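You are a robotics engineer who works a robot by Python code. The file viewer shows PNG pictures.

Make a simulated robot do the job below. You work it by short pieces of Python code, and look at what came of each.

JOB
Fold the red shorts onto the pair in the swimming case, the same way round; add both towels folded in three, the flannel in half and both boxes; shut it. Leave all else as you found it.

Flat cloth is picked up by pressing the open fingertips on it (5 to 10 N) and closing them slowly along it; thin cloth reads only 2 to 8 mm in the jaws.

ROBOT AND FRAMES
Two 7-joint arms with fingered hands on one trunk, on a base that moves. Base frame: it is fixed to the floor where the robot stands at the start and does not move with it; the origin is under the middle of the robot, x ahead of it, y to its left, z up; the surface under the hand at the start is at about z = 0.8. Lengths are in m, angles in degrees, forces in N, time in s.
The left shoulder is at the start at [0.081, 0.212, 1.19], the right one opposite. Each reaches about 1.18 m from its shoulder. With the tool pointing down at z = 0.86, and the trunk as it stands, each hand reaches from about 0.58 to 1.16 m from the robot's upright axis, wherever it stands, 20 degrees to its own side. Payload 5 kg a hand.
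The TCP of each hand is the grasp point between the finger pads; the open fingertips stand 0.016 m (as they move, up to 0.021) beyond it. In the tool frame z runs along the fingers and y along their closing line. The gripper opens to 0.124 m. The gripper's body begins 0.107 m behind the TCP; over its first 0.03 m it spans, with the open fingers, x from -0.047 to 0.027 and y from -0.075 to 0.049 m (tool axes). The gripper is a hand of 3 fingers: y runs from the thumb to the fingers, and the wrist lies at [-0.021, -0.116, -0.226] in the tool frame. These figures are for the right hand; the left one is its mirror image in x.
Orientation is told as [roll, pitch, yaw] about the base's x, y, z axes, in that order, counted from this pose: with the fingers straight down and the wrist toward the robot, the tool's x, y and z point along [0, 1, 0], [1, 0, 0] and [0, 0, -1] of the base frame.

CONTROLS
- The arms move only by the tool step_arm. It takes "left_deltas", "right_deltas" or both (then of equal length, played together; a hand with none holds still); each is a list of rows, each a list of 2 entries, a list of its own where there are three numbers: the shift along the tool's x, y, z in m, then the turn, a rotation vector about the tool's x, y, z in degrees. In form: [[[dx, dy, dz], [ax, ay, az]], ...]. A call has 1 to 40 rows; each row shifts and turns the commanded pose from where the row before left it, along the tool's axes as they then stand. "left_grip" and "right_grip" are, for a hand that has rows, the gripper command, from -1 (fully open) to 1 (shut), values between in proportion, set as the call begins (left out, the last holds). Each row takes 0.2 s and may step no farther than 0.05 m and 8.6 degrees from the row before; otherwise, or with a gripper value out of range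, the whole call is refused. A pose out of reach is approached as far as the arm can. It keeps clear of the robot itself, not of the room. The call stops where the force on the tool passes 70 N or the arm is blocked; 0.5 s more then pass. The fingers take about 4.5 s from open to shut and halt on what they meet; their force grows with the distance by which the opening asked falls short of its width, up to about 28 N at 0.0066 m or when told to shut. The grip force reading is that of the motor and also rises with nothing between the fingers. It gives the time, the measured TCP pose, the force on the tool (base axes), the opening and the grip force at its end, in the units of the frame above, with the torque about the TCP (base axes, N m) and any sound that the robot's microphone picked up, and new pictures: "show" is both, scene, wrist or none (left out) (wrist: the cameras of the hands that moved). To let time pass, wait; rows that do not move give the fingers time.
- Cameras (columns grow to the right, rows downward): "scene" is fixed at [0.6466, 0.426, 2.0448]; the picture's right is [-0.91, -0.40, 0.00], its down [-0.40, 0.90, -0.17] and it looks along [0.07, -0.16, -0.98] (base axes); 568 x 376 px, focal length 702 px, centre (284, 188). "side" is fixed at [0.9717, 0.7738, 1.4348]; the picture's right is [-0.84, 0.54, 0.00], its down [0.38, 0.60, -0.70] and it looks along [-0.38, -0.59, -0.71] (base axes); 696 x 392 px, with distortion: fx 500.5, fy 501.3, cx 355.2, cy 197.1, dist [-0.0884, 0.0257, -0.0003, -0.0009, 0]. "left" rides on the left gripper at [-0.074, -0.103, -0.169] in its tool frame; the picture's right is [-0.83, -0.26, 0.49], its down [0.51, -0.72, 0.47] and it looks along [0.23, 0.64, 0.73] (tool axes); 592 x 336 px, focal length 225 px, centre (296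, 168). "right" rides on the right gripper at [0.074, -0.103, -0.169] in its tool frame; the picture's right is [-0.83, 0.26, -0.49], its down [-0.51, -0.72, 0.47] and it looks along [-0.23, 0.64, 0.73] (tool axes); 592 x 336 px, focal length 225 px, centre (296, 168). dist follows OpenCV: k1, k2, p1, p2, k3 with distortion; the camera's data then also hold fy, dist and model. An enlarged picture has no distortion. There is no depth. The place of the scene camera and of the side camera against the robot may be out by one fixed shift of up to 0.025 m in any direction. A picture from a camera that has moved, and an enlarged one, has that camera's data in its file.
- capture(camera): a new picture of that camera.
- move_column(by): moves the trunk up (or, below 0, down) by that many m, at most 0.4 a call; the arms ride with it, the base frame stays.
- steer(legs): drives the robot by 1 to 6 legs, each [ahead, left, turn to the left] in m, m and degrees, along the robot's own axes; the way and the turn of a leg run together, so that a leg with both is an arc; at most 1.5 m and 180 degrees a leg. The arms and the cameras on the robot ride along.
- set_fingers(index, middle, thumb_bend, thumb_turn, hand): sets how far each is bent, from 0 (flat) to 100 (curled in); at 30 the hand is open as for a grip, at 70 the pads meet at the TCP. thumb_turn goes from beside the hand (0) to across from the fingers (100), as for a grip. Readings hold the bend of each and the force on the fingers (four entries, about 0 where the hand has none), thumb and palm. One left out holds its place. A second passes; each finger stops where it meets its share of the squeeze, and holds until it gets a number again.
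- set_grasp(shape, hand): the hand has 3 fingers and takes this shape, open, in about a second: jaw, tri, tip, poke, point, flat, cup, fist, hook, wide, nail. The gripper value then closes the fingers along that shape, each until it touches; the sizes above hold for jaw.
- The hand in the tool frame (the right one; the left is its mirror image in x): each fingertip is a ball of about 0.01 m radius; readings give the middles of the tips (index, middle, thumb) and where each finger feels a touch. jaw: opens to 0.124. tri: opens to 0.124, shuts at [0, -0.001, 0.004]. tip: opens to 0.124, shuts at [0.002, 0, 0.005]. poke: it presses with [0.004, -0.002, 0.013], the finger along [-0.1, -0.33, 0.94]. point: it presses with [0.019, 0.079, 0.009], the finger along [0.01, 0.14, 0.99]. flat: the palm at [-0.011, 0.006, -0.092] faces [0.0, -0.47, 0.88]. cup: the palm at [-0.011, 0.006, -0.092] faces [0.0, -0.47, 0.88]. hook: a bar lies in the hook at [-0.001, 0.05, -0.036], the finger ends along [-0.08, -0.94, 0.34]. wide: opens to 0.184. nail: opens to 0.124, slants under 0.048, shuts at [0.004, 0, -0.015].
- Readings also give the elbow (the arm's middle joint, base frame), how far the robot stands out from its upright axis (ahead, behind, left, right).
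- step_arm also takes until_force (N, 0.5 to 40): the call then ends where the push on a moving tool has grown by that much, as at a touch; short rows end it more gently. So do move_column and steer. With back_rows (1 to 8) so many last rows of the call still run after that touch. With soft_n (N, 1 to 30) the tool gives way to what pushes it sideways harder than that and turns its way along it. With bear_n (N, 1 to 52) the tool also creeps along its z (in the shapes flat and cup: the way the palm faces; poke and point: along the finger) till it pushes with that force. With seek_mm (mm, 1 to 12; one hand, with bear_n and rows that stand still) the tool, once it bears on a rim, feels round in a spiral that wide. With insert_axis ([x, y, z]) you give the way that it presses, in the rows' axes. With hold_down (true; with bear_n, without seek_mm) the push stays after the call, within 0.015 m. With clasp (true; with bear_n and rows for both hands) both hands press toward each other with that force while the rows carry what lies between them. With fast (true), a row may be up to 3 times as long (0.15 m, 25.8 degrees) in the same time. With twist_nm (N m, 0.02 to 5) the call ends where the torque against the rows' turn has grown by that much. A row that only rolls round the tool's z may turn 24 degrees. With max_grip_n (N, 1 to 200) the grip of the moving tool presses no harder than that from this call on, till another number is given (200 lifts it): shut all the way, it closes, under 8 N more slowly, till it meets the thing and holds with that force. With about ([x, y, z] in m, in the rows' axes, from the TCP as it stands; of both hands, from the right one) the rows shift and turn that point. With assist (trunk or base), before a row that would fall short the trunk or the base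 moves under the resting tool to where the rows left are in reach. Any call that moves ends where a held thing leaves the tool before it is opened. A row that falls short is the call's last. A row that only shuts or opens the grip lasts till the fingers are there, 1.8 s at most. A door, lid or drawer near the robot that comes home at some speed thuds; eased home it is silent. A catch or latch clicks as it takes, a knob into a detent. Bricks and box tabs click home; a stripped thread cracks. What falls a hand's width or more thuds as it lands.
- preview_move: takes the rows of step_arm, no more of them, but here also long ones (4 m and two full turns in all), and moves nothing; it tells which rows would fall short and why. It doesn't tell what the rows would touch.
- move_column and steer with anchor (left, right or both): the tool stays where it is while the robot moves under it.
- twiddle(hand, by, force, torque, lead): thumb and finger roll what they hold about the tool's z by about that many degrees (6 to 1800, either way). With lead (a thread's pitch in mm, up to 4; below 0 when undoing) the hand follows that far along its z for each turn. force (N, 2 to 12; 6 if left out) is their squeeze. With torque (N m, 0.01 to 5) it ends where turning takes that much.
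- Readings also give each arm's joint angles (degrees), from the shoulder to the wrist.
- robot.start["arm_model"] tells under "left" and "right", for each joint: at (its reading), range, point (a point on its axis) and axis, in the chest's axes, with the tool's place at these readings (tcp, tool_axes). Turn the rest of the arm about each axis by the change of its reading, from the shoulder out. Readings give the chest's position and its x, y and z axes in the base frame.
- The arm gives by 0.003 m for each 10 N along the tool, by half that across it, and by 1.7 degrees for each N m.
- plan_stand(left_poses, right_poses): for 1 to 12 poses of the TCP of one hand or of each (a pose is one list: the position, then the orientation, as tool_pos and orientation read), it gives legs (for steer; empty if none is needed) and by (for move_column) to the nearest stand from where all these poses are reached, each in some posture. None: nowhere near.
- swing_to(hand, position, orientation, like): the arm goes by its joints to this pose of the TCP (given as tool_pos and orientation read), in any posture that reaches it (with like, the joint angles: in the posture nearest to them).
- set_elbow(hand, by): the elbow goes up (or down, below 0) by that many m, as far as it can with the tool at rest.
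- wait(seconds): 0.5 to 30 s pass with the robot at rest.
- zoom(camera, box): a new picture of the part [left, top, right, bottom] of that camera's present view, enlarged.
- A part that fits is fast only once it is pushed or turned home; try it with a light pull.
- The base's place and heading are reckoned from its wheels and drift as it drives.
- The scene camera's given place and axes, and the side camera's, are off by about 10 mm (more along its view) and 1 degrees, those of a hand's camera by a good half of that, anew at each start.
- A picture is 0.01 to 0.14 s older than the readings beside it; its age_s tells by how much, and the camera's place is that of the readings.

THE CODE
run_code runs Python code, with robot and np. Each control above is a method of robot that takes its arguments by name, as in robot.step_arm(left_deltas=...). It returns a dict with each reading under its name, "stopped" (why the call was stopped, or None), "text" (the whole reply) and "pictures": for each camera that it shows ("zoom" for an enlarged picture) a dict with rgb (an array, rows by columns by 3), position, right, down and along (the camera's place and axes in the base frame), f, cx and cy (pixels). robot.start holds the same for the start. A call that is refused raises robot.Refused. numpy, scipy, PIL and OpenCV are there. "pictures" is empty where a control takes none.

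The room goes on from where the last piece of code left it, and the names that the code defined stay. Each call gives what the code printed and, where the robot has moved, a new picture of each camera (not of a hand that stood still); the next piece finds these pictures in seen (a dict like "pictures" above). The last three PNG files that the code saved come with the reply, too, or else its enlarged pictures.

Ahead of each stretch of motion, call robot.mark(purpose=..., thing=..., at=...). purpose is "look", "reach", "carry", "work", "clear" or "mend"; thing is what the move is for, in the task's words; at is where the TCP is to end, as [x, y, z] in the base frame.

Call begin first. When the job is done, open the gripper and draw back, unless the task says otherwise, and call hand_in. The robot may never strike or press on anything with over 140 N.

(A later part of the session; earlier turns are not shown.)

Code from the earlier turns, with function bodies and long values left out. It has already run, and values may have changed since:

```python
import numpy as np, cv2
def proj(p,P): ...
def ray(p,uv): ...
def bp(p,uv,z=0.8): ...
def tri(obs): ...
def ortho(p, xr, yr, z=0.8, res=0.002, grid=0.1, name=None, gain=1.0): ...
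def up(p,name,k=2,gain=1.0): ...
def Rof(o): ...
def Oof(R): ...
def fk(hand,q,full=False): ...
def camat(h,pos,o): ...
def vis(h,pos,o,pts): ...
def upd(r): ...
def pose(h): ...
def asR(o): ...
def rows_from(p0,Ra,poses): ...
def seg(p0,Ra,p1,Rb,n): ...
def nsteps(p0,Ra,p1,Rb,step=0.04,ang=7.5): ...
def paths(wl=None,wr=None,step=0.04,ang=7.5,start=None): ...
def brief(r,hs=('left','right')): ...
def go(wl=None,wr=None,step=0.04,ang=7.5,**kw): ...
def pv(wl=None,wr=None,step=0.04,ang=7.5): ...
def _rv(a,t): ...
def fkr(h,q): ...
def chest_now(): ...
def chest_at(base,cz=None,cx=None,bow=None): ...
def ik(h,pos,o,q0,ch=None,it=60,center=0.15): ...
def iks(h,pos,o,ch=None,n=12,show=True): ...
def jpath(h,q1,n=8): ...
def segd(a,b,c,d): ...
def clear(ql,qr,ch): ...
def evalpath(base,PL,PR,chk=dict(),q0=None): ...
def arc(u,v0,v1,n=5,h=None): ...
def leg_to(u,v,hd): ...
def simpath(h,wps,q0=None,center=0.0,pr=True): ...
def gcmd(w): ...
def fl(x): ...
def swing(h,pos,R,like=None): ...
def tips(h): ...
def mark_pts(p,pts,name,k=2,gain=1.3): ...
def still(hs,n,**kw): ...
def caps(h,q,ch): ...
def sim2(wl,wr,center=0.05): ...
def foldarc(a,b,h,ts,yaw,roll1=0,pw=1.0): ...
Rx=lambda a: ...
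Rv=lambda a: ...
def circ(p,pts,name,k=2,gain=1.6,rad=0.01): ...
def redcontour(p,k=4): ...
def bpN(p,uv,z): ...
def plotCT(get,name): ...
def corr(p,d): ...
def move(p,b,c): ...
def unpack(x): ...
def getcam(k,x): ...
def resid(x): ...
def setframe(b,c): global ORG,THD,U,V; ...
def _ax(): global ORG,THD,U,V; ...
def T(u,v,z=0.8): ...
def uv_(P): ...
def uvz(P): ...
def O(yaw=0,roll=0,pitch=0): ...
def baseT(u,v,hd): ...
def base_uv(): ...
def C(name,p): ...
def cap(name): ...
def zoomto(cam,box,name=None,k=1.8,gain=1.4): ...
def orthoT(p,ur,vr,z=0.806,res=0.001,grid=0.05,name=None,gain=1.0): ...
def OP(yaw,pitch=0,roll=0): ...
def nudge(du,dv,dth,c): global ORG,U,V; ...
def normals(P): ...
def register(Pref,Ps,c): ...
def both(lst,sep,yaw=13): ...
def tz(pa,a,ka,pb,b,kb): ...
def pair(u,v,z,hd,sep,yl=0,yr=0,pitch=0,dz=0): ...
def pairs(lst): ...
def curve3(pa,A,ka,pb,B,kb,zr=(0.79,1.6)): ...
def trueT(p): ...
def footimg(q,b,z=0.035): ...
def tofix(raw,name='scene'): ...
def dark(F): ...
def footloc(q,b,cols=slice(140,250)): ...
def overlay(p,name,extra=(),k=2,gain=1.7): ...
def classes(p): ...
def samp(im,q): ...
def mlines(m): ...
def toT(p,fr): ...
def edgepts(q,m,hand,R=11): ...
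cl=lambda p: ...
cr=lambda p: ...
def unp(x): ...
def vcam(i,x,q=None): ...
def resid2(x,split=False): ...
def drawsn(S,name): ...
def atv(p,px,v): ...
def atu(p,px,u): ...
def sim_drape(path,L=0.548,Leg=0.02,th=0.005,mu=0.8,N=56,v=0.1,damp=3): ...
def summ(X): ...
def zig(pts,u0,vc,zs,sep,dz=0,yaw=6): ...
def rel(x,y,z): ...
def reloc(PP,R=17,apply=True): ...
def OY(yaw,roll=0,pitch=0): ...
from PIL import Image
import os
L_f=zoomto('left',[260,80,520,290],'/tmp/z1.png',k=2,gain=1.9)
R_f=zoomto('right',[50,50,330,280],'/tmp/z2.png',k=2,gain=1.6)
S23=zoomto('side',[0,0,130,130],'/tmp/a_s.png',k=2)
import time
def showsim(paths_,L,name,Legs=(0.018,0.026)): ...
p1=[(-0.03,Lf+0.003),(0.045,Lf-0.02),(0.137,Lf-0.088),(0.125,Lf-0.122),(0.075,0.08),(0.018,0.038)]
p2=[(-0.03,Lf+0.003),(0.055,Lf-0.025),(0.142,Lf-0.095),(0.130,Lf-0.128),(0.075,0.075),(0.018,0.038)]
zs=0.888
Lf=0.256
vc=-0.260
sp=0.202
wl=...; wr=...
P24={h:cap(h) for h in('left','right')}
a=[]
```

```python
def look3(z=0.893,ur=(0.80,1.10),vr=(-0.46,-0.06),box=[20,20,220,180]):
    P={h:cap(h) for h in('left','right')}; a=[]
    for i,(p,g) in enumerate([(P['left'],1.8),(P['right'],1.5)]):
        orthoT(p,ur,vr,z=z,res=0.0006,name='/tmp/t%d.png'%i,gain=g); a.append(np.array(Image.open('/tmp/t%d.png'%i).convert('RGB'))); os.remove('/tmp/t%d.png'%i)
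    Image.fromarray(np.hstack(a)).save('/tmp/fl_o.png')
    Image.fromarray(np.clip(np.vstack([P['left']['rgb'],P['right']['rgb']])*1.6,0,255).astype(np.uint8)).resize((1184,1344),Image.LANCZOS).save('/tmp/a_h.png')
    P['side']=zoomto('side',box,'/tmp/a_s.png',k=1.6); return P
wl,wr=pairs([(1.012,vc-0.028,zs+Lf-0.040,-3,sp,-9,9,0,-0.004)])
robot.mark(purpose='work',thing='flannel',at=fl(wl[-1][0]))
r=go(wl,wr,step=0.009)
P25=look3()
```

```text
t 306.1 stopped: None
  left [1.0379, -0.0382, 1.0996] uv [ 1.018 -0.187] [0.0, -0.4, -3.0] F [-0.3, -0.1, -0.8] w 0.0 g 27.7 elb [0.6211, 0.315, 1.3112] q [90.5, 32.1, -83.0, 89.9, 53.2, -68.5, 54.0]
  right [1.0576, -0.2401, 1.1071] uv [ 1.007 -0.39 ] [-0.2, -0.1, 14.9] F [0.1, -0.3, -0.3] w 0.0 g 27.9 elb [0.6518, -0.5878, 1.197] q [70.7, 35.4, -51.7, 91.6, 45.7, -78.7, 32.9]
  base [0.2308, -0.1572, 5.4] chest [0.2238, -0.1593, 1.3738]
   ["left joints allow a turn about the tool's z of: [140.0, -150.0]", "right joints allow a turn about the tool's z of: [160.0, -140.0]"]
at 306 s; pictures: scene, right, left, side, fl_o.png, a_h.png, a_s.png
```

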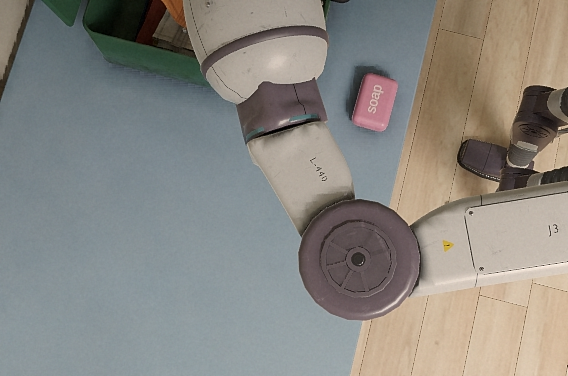

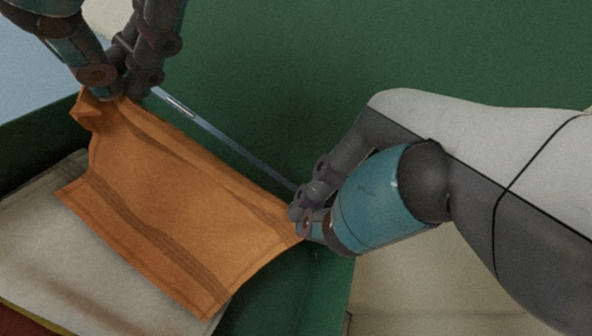

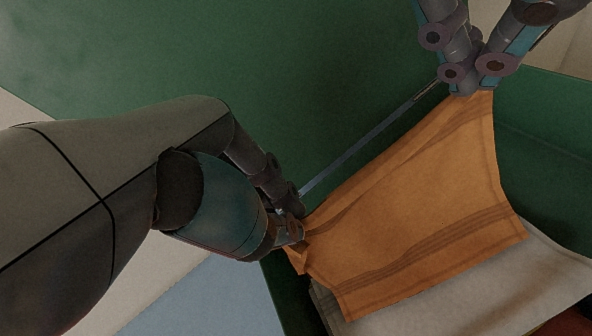

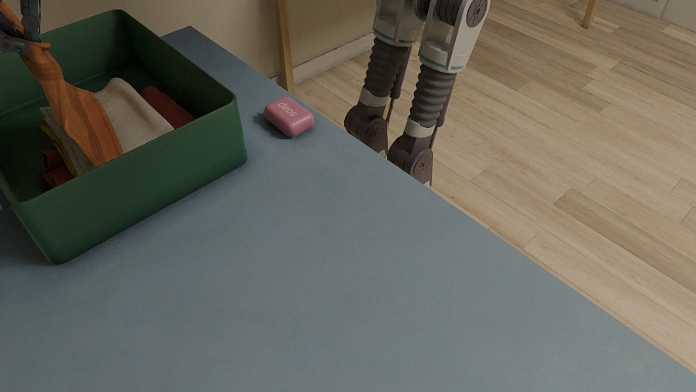

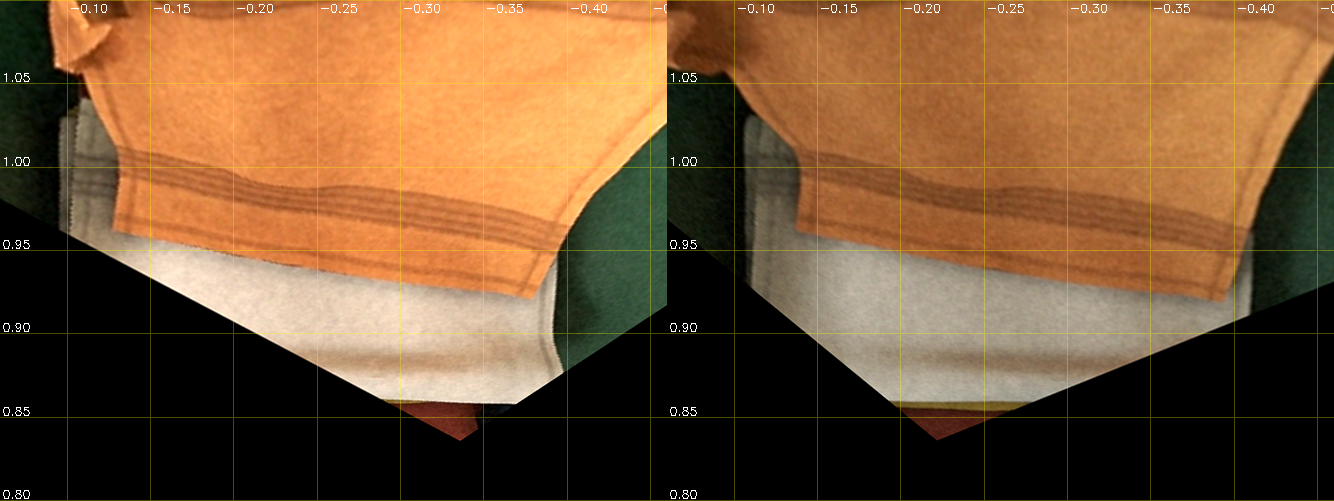

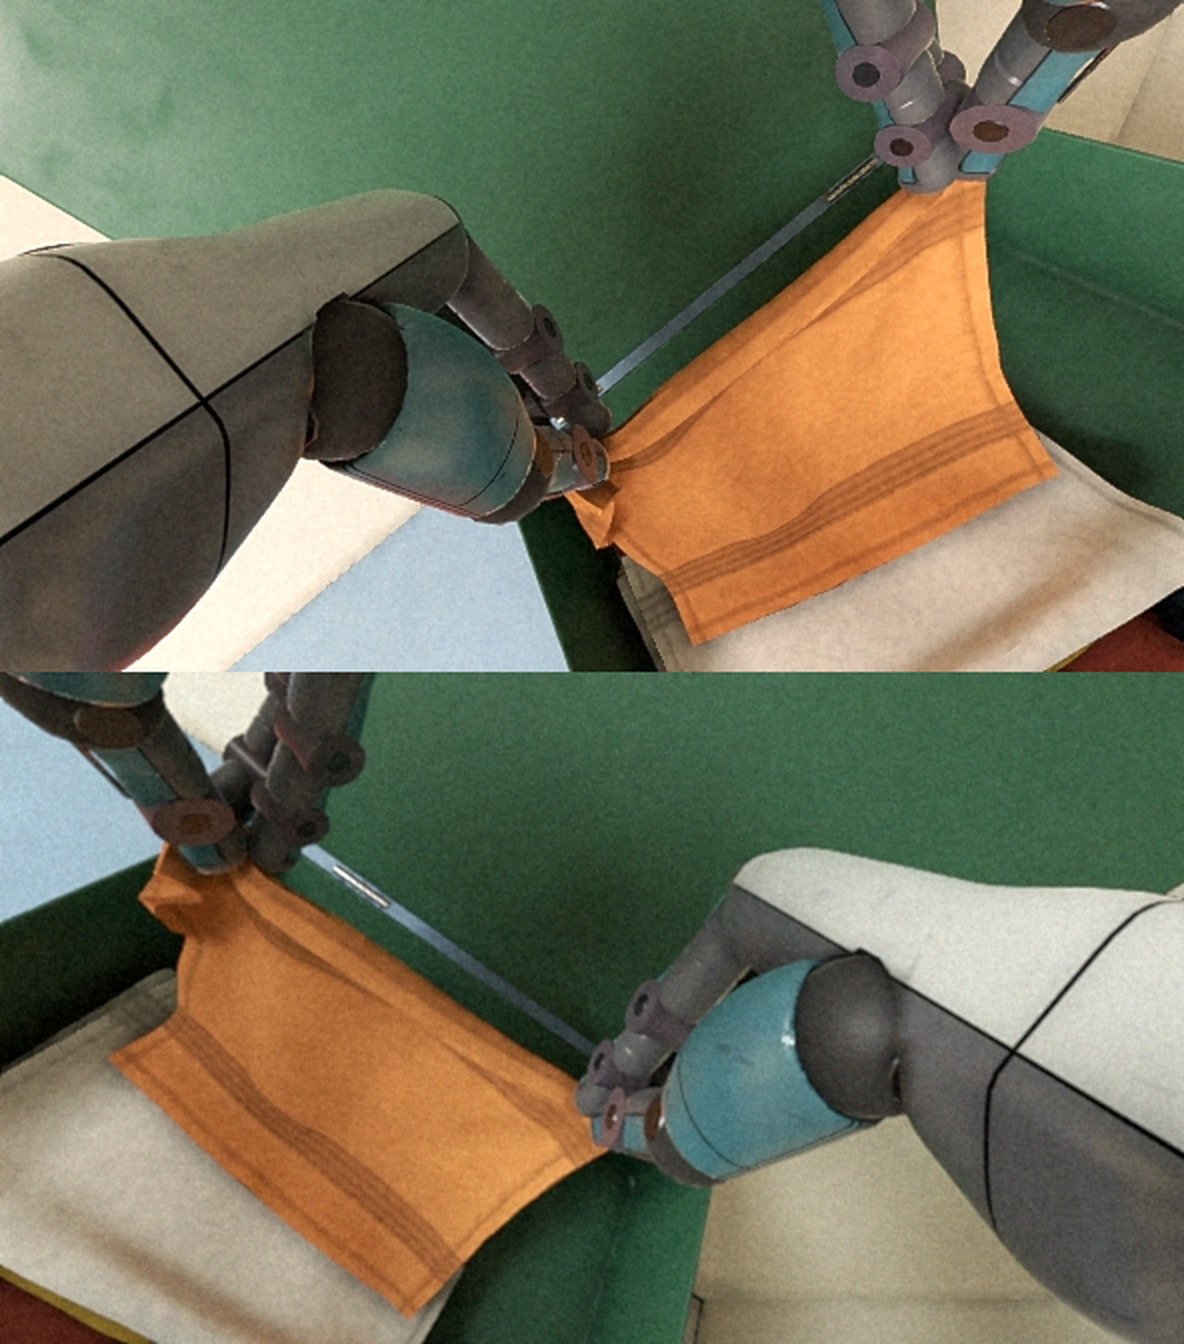

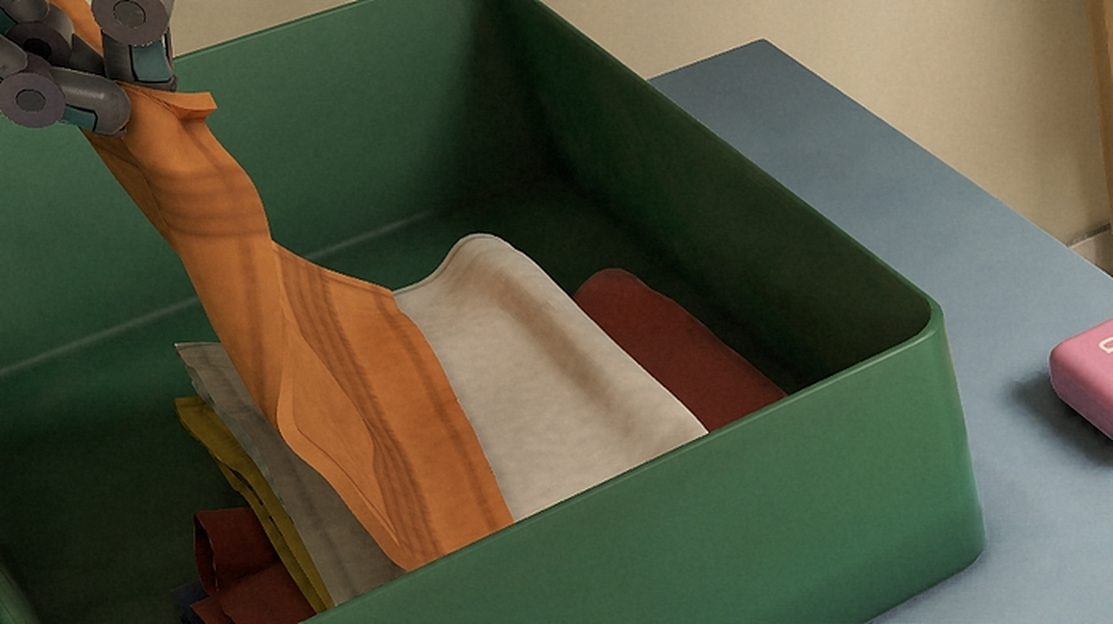

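```python
Lf=0.254
def trial(tail,Leg,mu):
    pth=[(0.86,Lf+0.002),(0.955,Lf-0.032),(1.012,Lf-0.038)]+tail
    sn=sim_drape(pth,L=Lf,Leg=Leg,th=0.006,N=40,v=0.06,mu=mu)
    return sn
im=np.full((330*3,420*3,3),255,np.uint8)
tails=[[(0.975,Lf-0.016),(0.915,Lf-0.016),(0.96,Lf-0.035),(1.03,Lf-0.09)],
       [(0.965,Lf-0.008),(0.915,Lf-0.008),(0.96,Lf-0.030),(1.03,Lf-0.09)],
       [(0.98,Lf-0.025),(0.91,Lf-0.025),(0.96,Lf-0.038),(1.03,Lf-0.09)]]
for i,tl in enumerate(tails):
    for j,(Leg,mu) in enumerate([(0.02,0.8),(0.028,0.8),(0.024,1.2)]):
        sn=trial(tl,Leg,mu); print(i,Leg,mu,[round(float(s[-1,0]),3) for s in sn])
        for k,X in enumerate(sn[1:]):
            pts=np.c_[420*j+50+(X[:,0]-0.85)*1100,330*i+315-X[:,1]*1100].astype(np.int32)
            cv2.polylines(im,[pts],False,[(200,0,0),(0,150,0),(0,0,220),(200,120,0),(150,0,150),(0,0,0),(0,150,150)][k%7],1,cv2.LINE_AA)
Image.fromarray(im).save('/tmp/sim.png')
```

```text
0 0.02 0.8 [0.882, 0.925, 0.939, 0.939, 0.939, 0.939]
0 0.028 0.8 [0.869, 0.919, 0.931, 0.931, 0.931, 0.931]
0 0.024 1.2 [0.876, 0.916, 0.929, 0.929, 0.929, 0.929]
1 0.02 0.8 [0.882, 0.925, 0.939, 0.94, 0.94, 0.94]
1 0.028 0.8 [0.869, 0.919, 0.932, 0.932, 0.932, 0.932]
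1 0.024 1.2 [0.876, 0.916, 0.929, 0.93, 0.93, 0.93]
2 0.02 0.8 [0.882, 0.925, 0.937, 0.937, 0.937, 0.937]
2 0.028 0.8 [0.869, 0.919, 0.93, 0.93, 0.93, 0.93]
2 0.024 1.2 [0.876, 0.916, 0.927, 0.927, 0.927, 0.927]
at 306 s; pictures: sim.png
```

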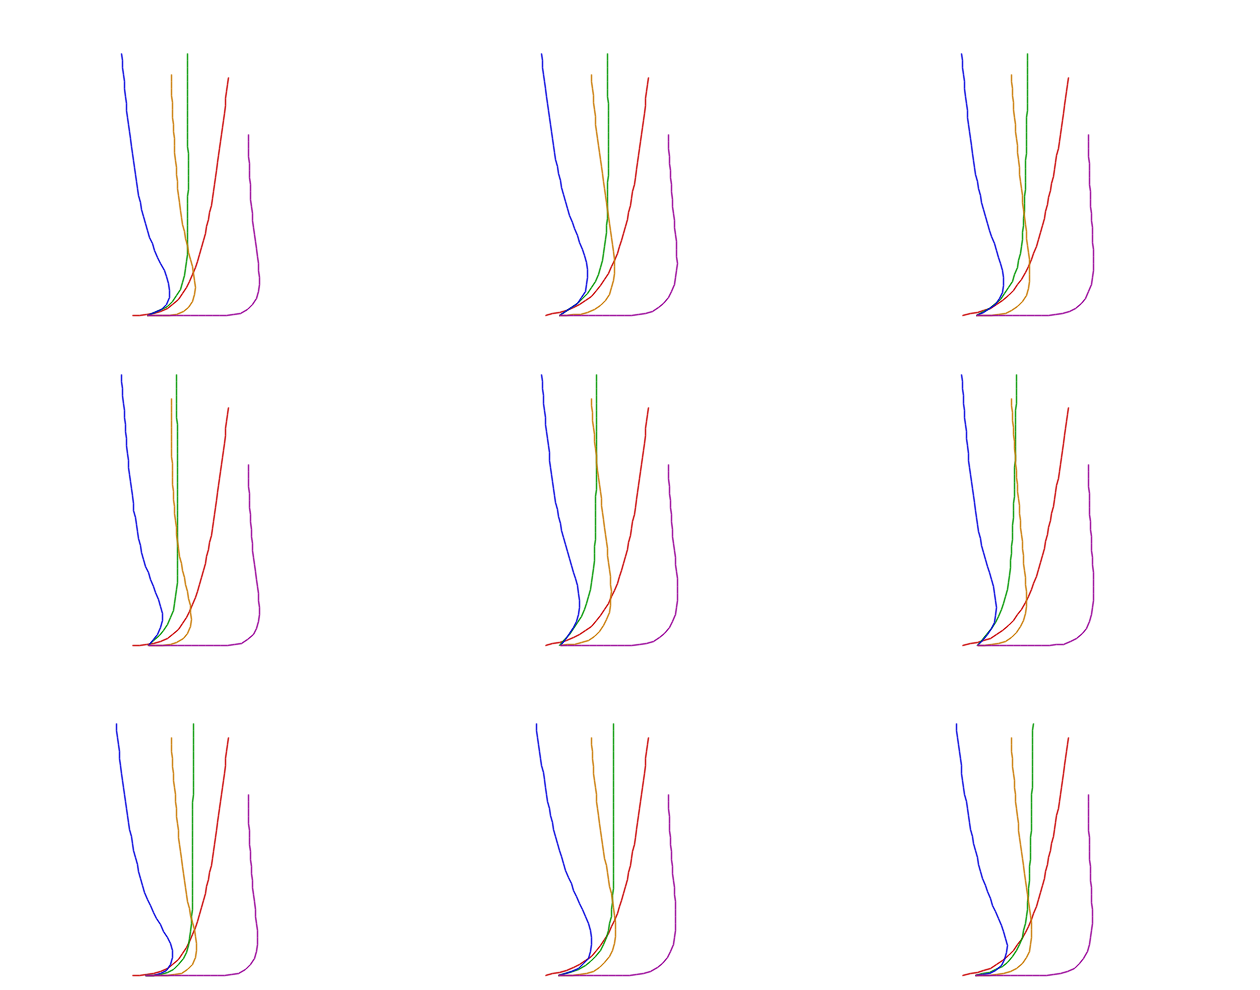

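```python
wl,wr=pairs([(0.965,vc-0.02,zs+Lf+0.008,-2,sp,-11,9,0,-0.006),(0.90,vc-0.005,zs+Lf+0.026,-1,sp,-13,9,0,-0.007),(0.85,vc+0.005,zs+Lf+0.022,0,sp,-14,9,0,-0.007)])
robot.mark(purpose='mend',thing='flannel',at=fl(wl[-1][0]))
r=go(wl,wr,step=0.011)
P26=look3(z=0.905,ur=(0.76,1.06))
```

```text
t 311.2 stopped: None
  left [0.867, -0.0307, 1.1579] uv [ 0.85  -0.153] [-0.4, 0.4, -5.6] F [0.1, 0.1, -0.5] w 0.0 g 28.1 elb [0.5572, 0.3972, 1.3371] q [93.0, 44.6, -80.9, 118.3, 55.9, -78.9, 63.9]
  right [0.8967, -0.2302, 1.1718] uv [ 0.849 -0.355] [0.1, 0.4, 17.8] F [0.2, 0.1, -0.4] w 0.0 g 28.2 elb [0.6189, -0.6442, 1.2049] q [68.8, 43.1, -48.2, 117.6, 50.7, -91.6, 44.1]
  base [0.2307, -0.1571, 5.4] chest [0.2237, -0.1595, 1.3739]
   ["left joints allow a turn about the tool's z of: [220.0, -110.0]", "right joints allow a turn about the tool's z of: [120.0, -210.0]"]
at 314 s; pictures: scene, right, left, side, fl_o.png, a_h.png, a_s.png
```

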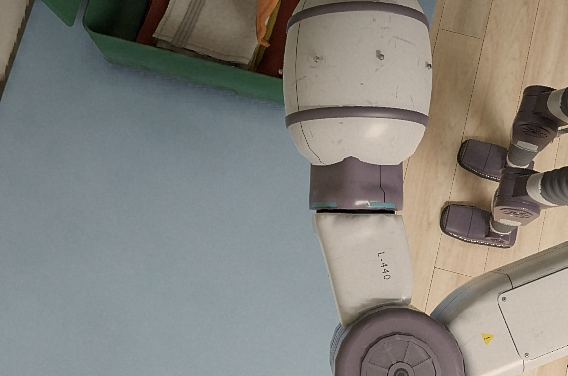

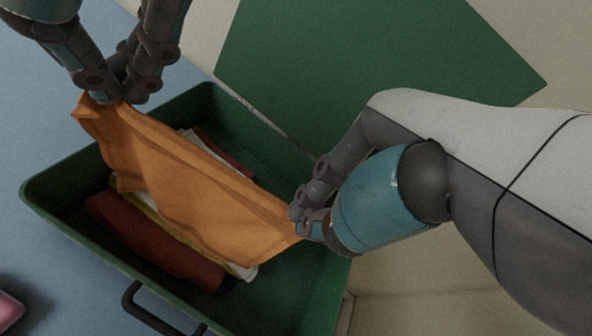

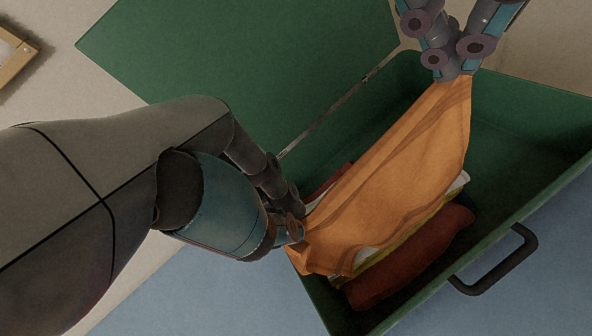

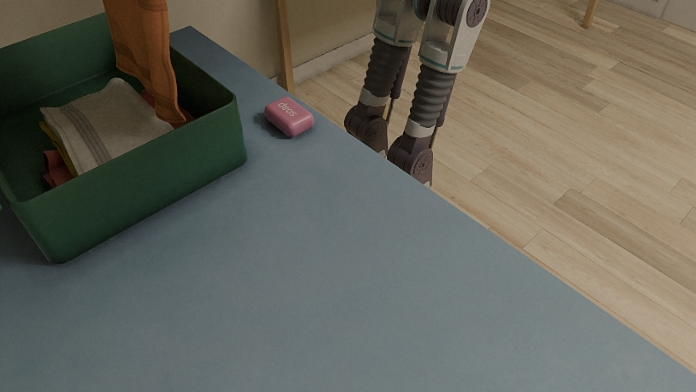

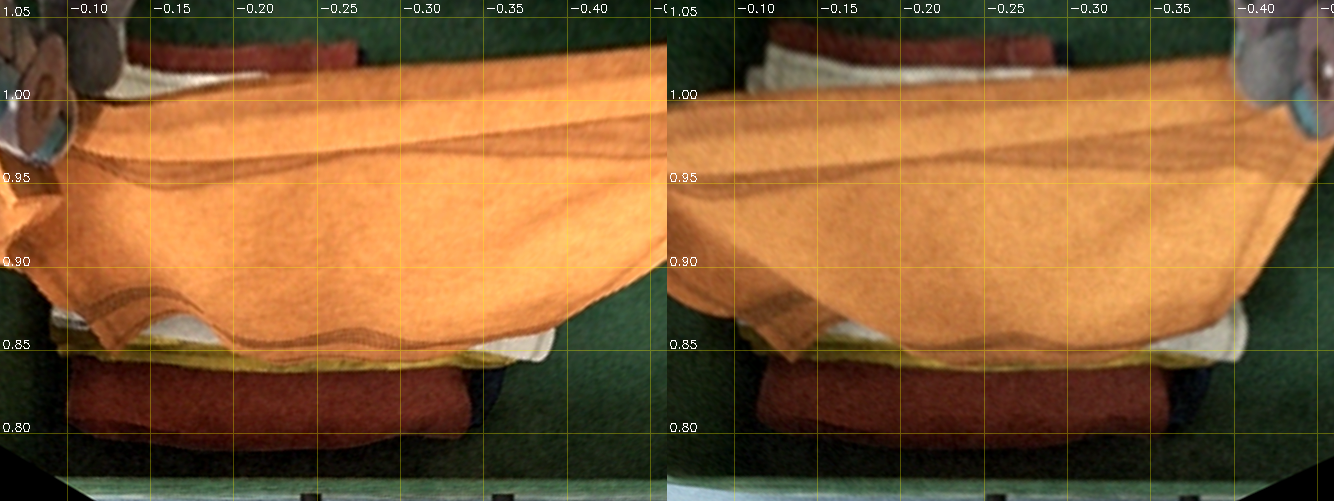

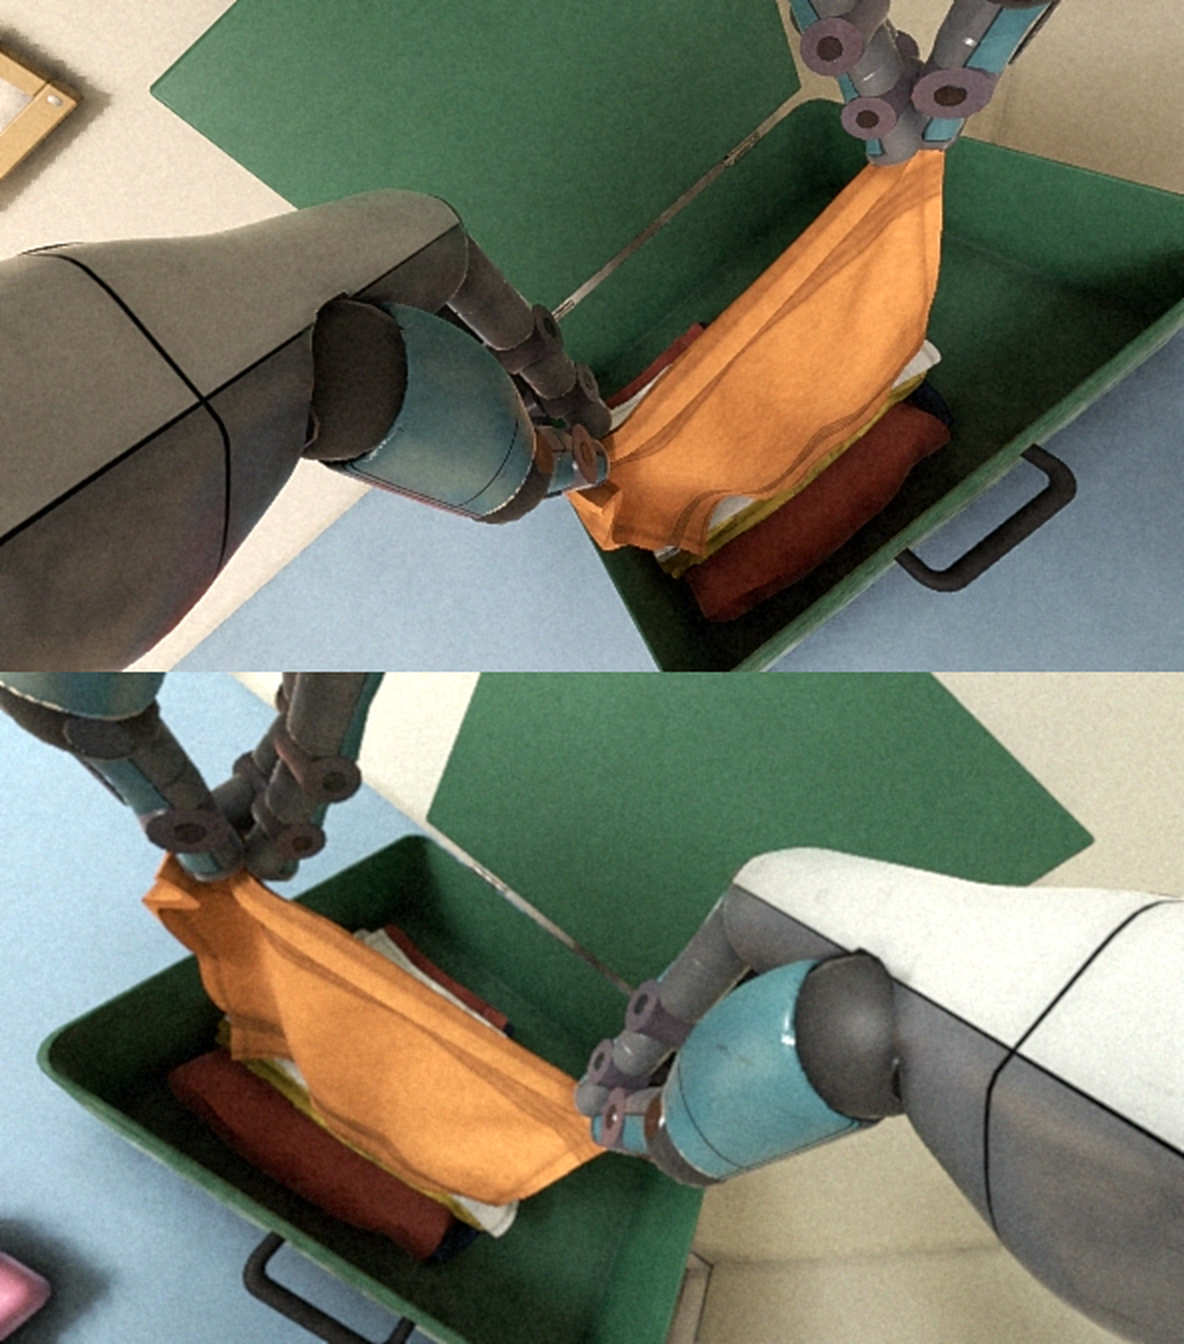

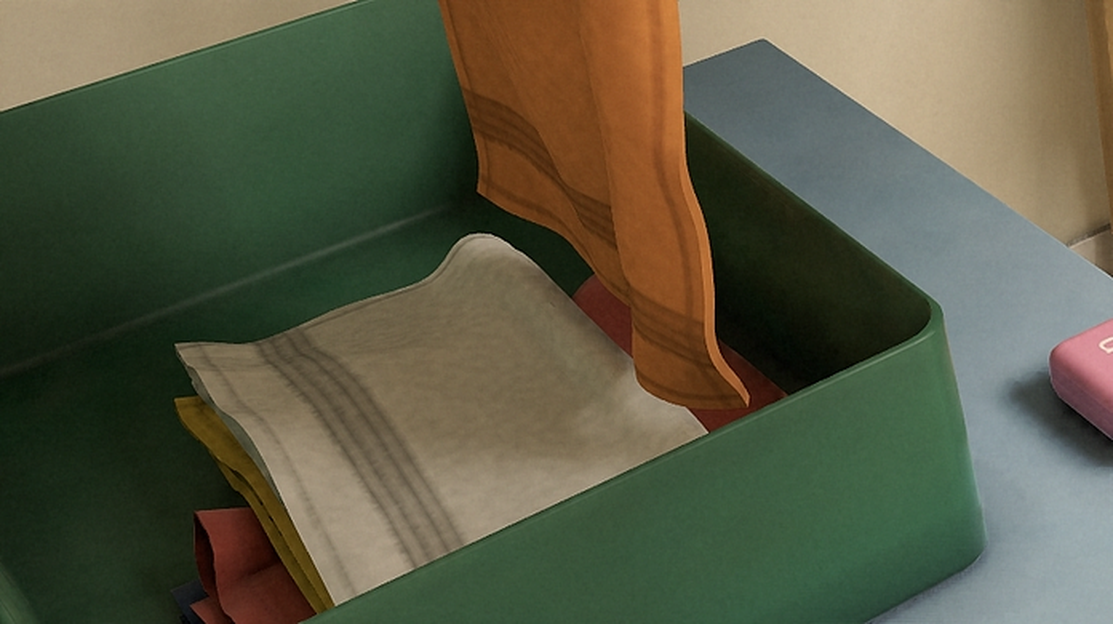

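```python
wl,wr=pairs([(0.870,vc+0.004,zs+Lf+0.008,0,sp,-14,9,0,-0.007),(0.925,vc-0.006,zs+Lf-0.016,0,sp,-14,9,0,-0.007),(0.972,vc-0.016,zs+Lf-0.040,0,sp,-14,9,0,-0.006)])
robot.mark(purpose='work',thing='flannel',at=fl(wl[-1][0]))
r=go(wl,wr,step=0.009)
P27=look3()
```

```text
t 317.5 stopped: None
  left [0.9909, -0.0332, 1.0969] uv [ 0.972 -0.175] [0.1, -0.3, -4.9] F [-0.2, 0.5, -0.1] w 0.0 g 28.4 elb [0.5999, 0.3431, 1.307] q [89.2, 36.3, -82.6, 98.2, 52.3, -69.9, 55.8]
  right [1.0219, -0.2329, 1.1091] uv [ 0.972 -0.377] [-0.3, -0.4, 17.9] F [-0.1, 0.3, -0.3] w 0.0 g 28.4 elb [0.64, -0.6028, 1.191] q [68.7, 37.4, -51.1, 97.7, 46.4, -79.7, 33.3]
  base [0.2308, -0.1571, 5.4] chest [0.2233, -0.1594, 1.3745]
   ["left joints allow a turn about the tool's z of: [200.0, -140.0]", "right joints allow a turn about the tool's z of: [160.0, -190.0]"]
at 318 s; pictures: scene, right, left, side, fl_o.png, a_h.png, a_s.png
```

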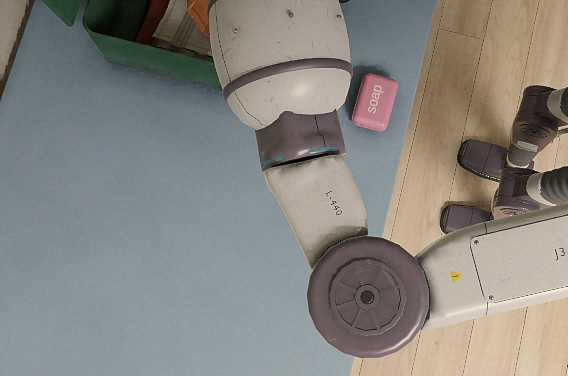

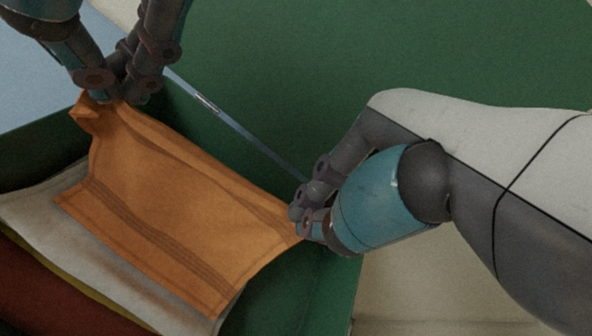

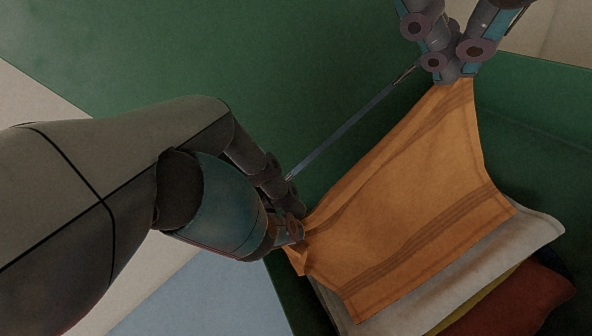

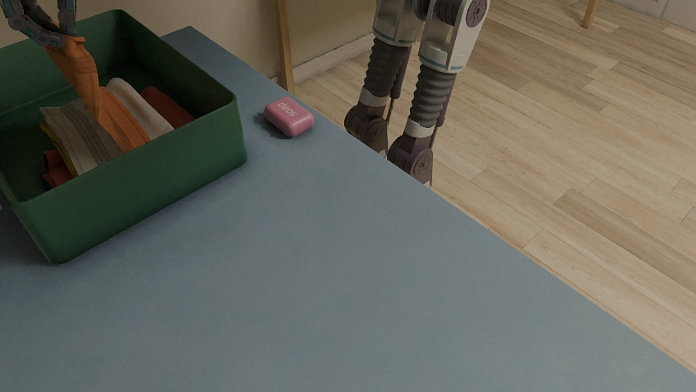

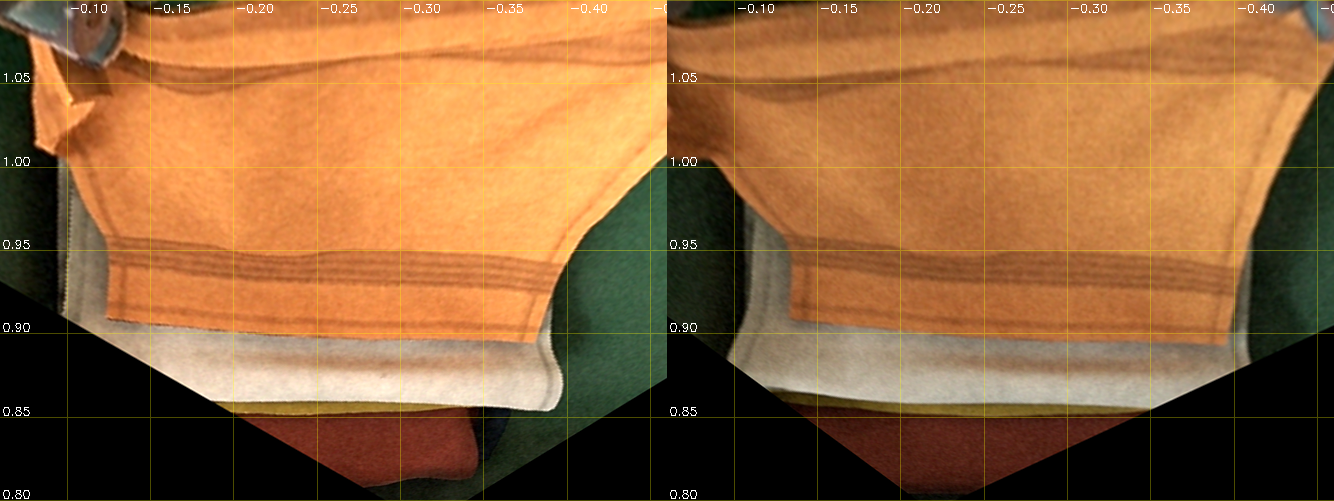

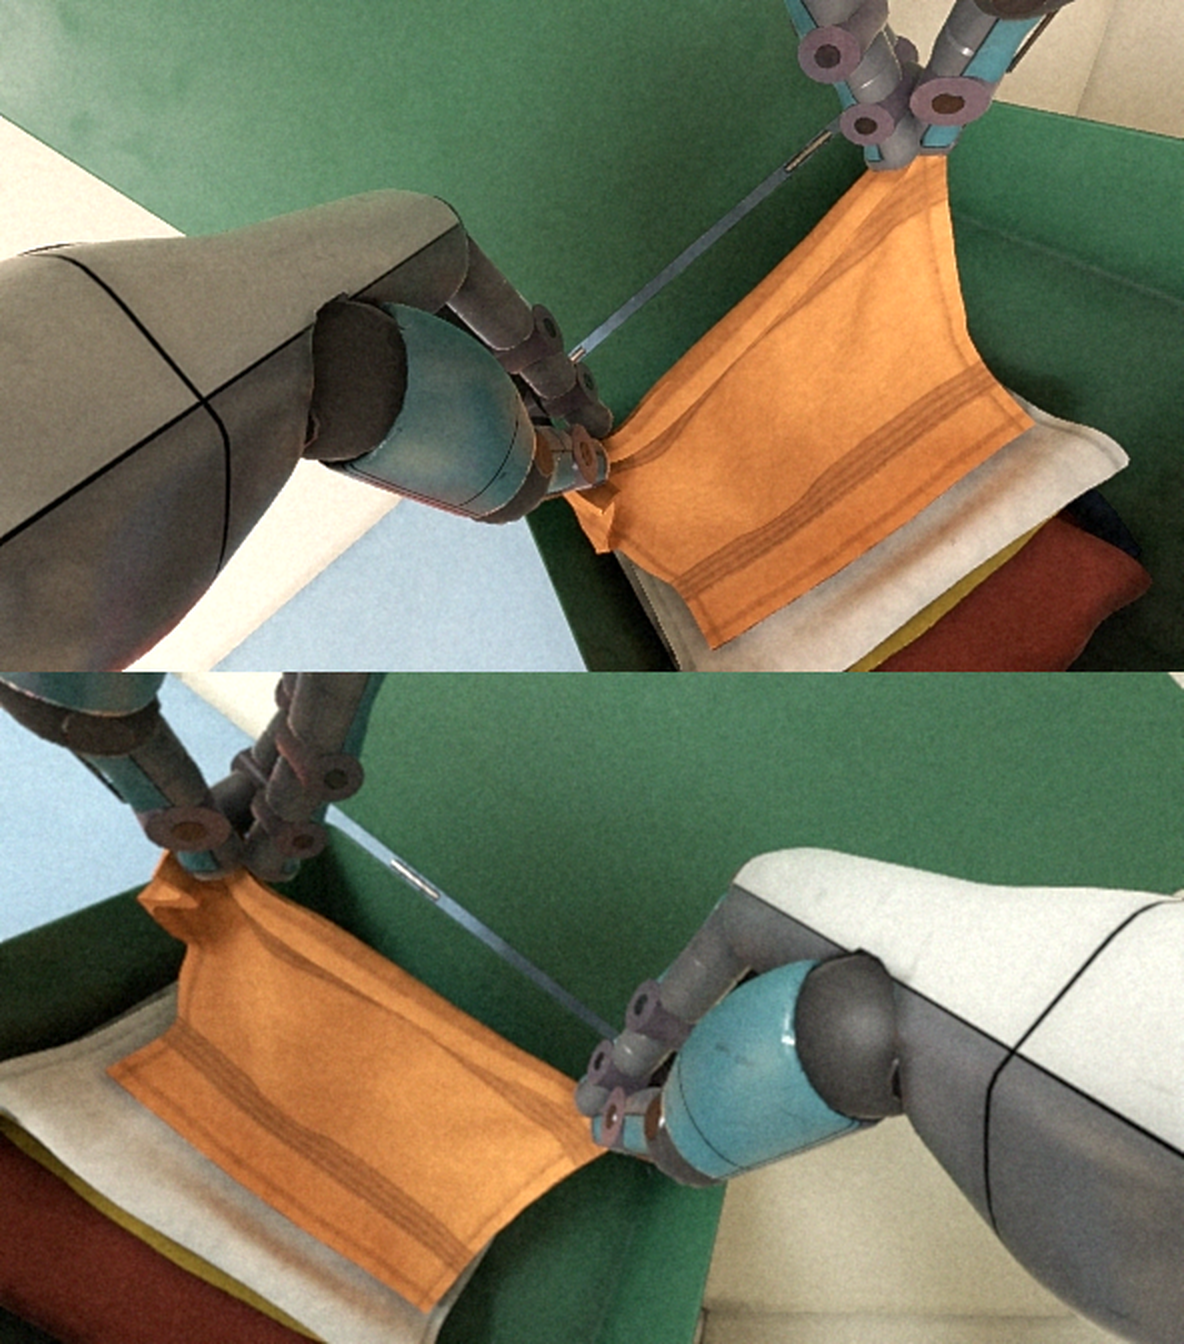

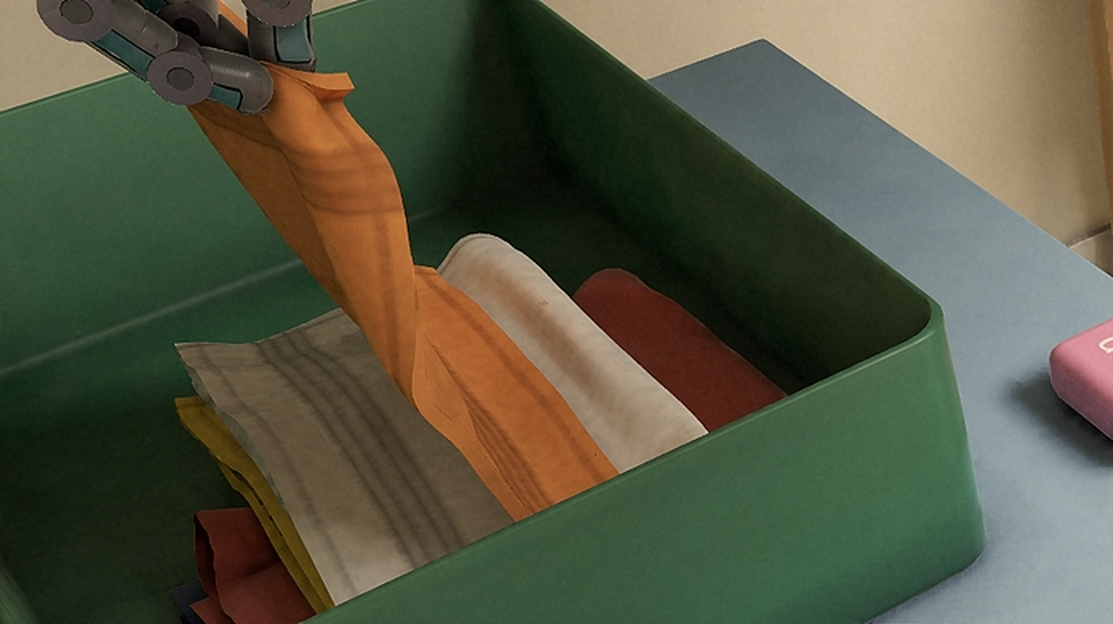

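```python
wl,wr=pairs([(1.022,-0.274,zs+Lf-0.092,0,sp,-13,9,0,-0.005),(1.016,-0.272,zs+Lf-0.125,-2,sp,-12,9,-3,-0.004),(0.978,-0.268,zs+0.082,-5,sp,-10,10,-11,-0.002),(0.935,-0.265,zs+0.052,-6,sp,-9,11,-20,0)])
sim2(wl,wr)
robot.mark(purpose='work',thing='flannel',at=fl(wl[-1][0]))
r=go(wl,wr,step=0.009)
P28=look3(z=0.90)
```

```text
L [ 86.  33. -83.  88.  51. -64.  52.] e0.000 m51 [0.65 0.23] 1.28 | R [ 68.  33. -53.  87.  45. -73.  30.] e0.000 m42 [ 0.55 -0.66] 1.18 clr 0.047
L [ 84.  34. -84.  90.  45. -61.  54.] e0.000 m54 [0.64 0.24] 1.26 | R [ 65.  35. -54.  90.  39. -70.  35.] e0.000 m45 [ 0.54 -0.66] 1.16 clr 0.044
L [ 77.  37. -85.  98.  29. -58.  64.] e0.000 m46 [0.62 0.27] 1.23 | R [ 56.  39. -56. 100.  25. -64.  45.] e0.000 m44 [ 0.49 -0.69] 1.12 clr 0.042
L [ 70.  40. -85. 105.  10. -58.  73.] e0.000 m39 [0.58 0.29] 1.18 | R [ 47.  42. -56. 108.   9. -60.  54.] e0.000 m36 [ 0.43 -0.71] 1.09 clr 0.042
t 324.3 stopped: None
  left [0.9627, -0.0267, 0.9393] uv [ 0.946 -0.164] [3.4, -19.5, -6.7] F [0.0, 0.5, -0.8] w 0.0 g 27.8 elb [0.5388, 0.367, 1.192] q [71.2, 40.5, -86.3, 105.5, 10.1, -58.4, 74.2]
  right [0.9722, -0.2283, 0.9403] uv [ 0.924 -0.365] [-3.5, -19.6, 14.1] F [0.0, -0.3, -0.3] w 0.0 g 27.6 elb [0.5348, -0.638, 1.0819] q [46.4, 41.3, -54.2, 108.5, 8.7, -60.1, 52.9]
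  base [0.2308, -0.1571, 5.4] chest [0.2238, -0.1594, 1.3738]
   ["left joints allow a turn about the tool's z of: [60.0, -120.0]", "right joints allow a turn about the tool's z of: [90.0, -230.0]"]
at 324 s; pictures: scene, right, left, side, fl_o.png, a_h.png, a_s.png
```

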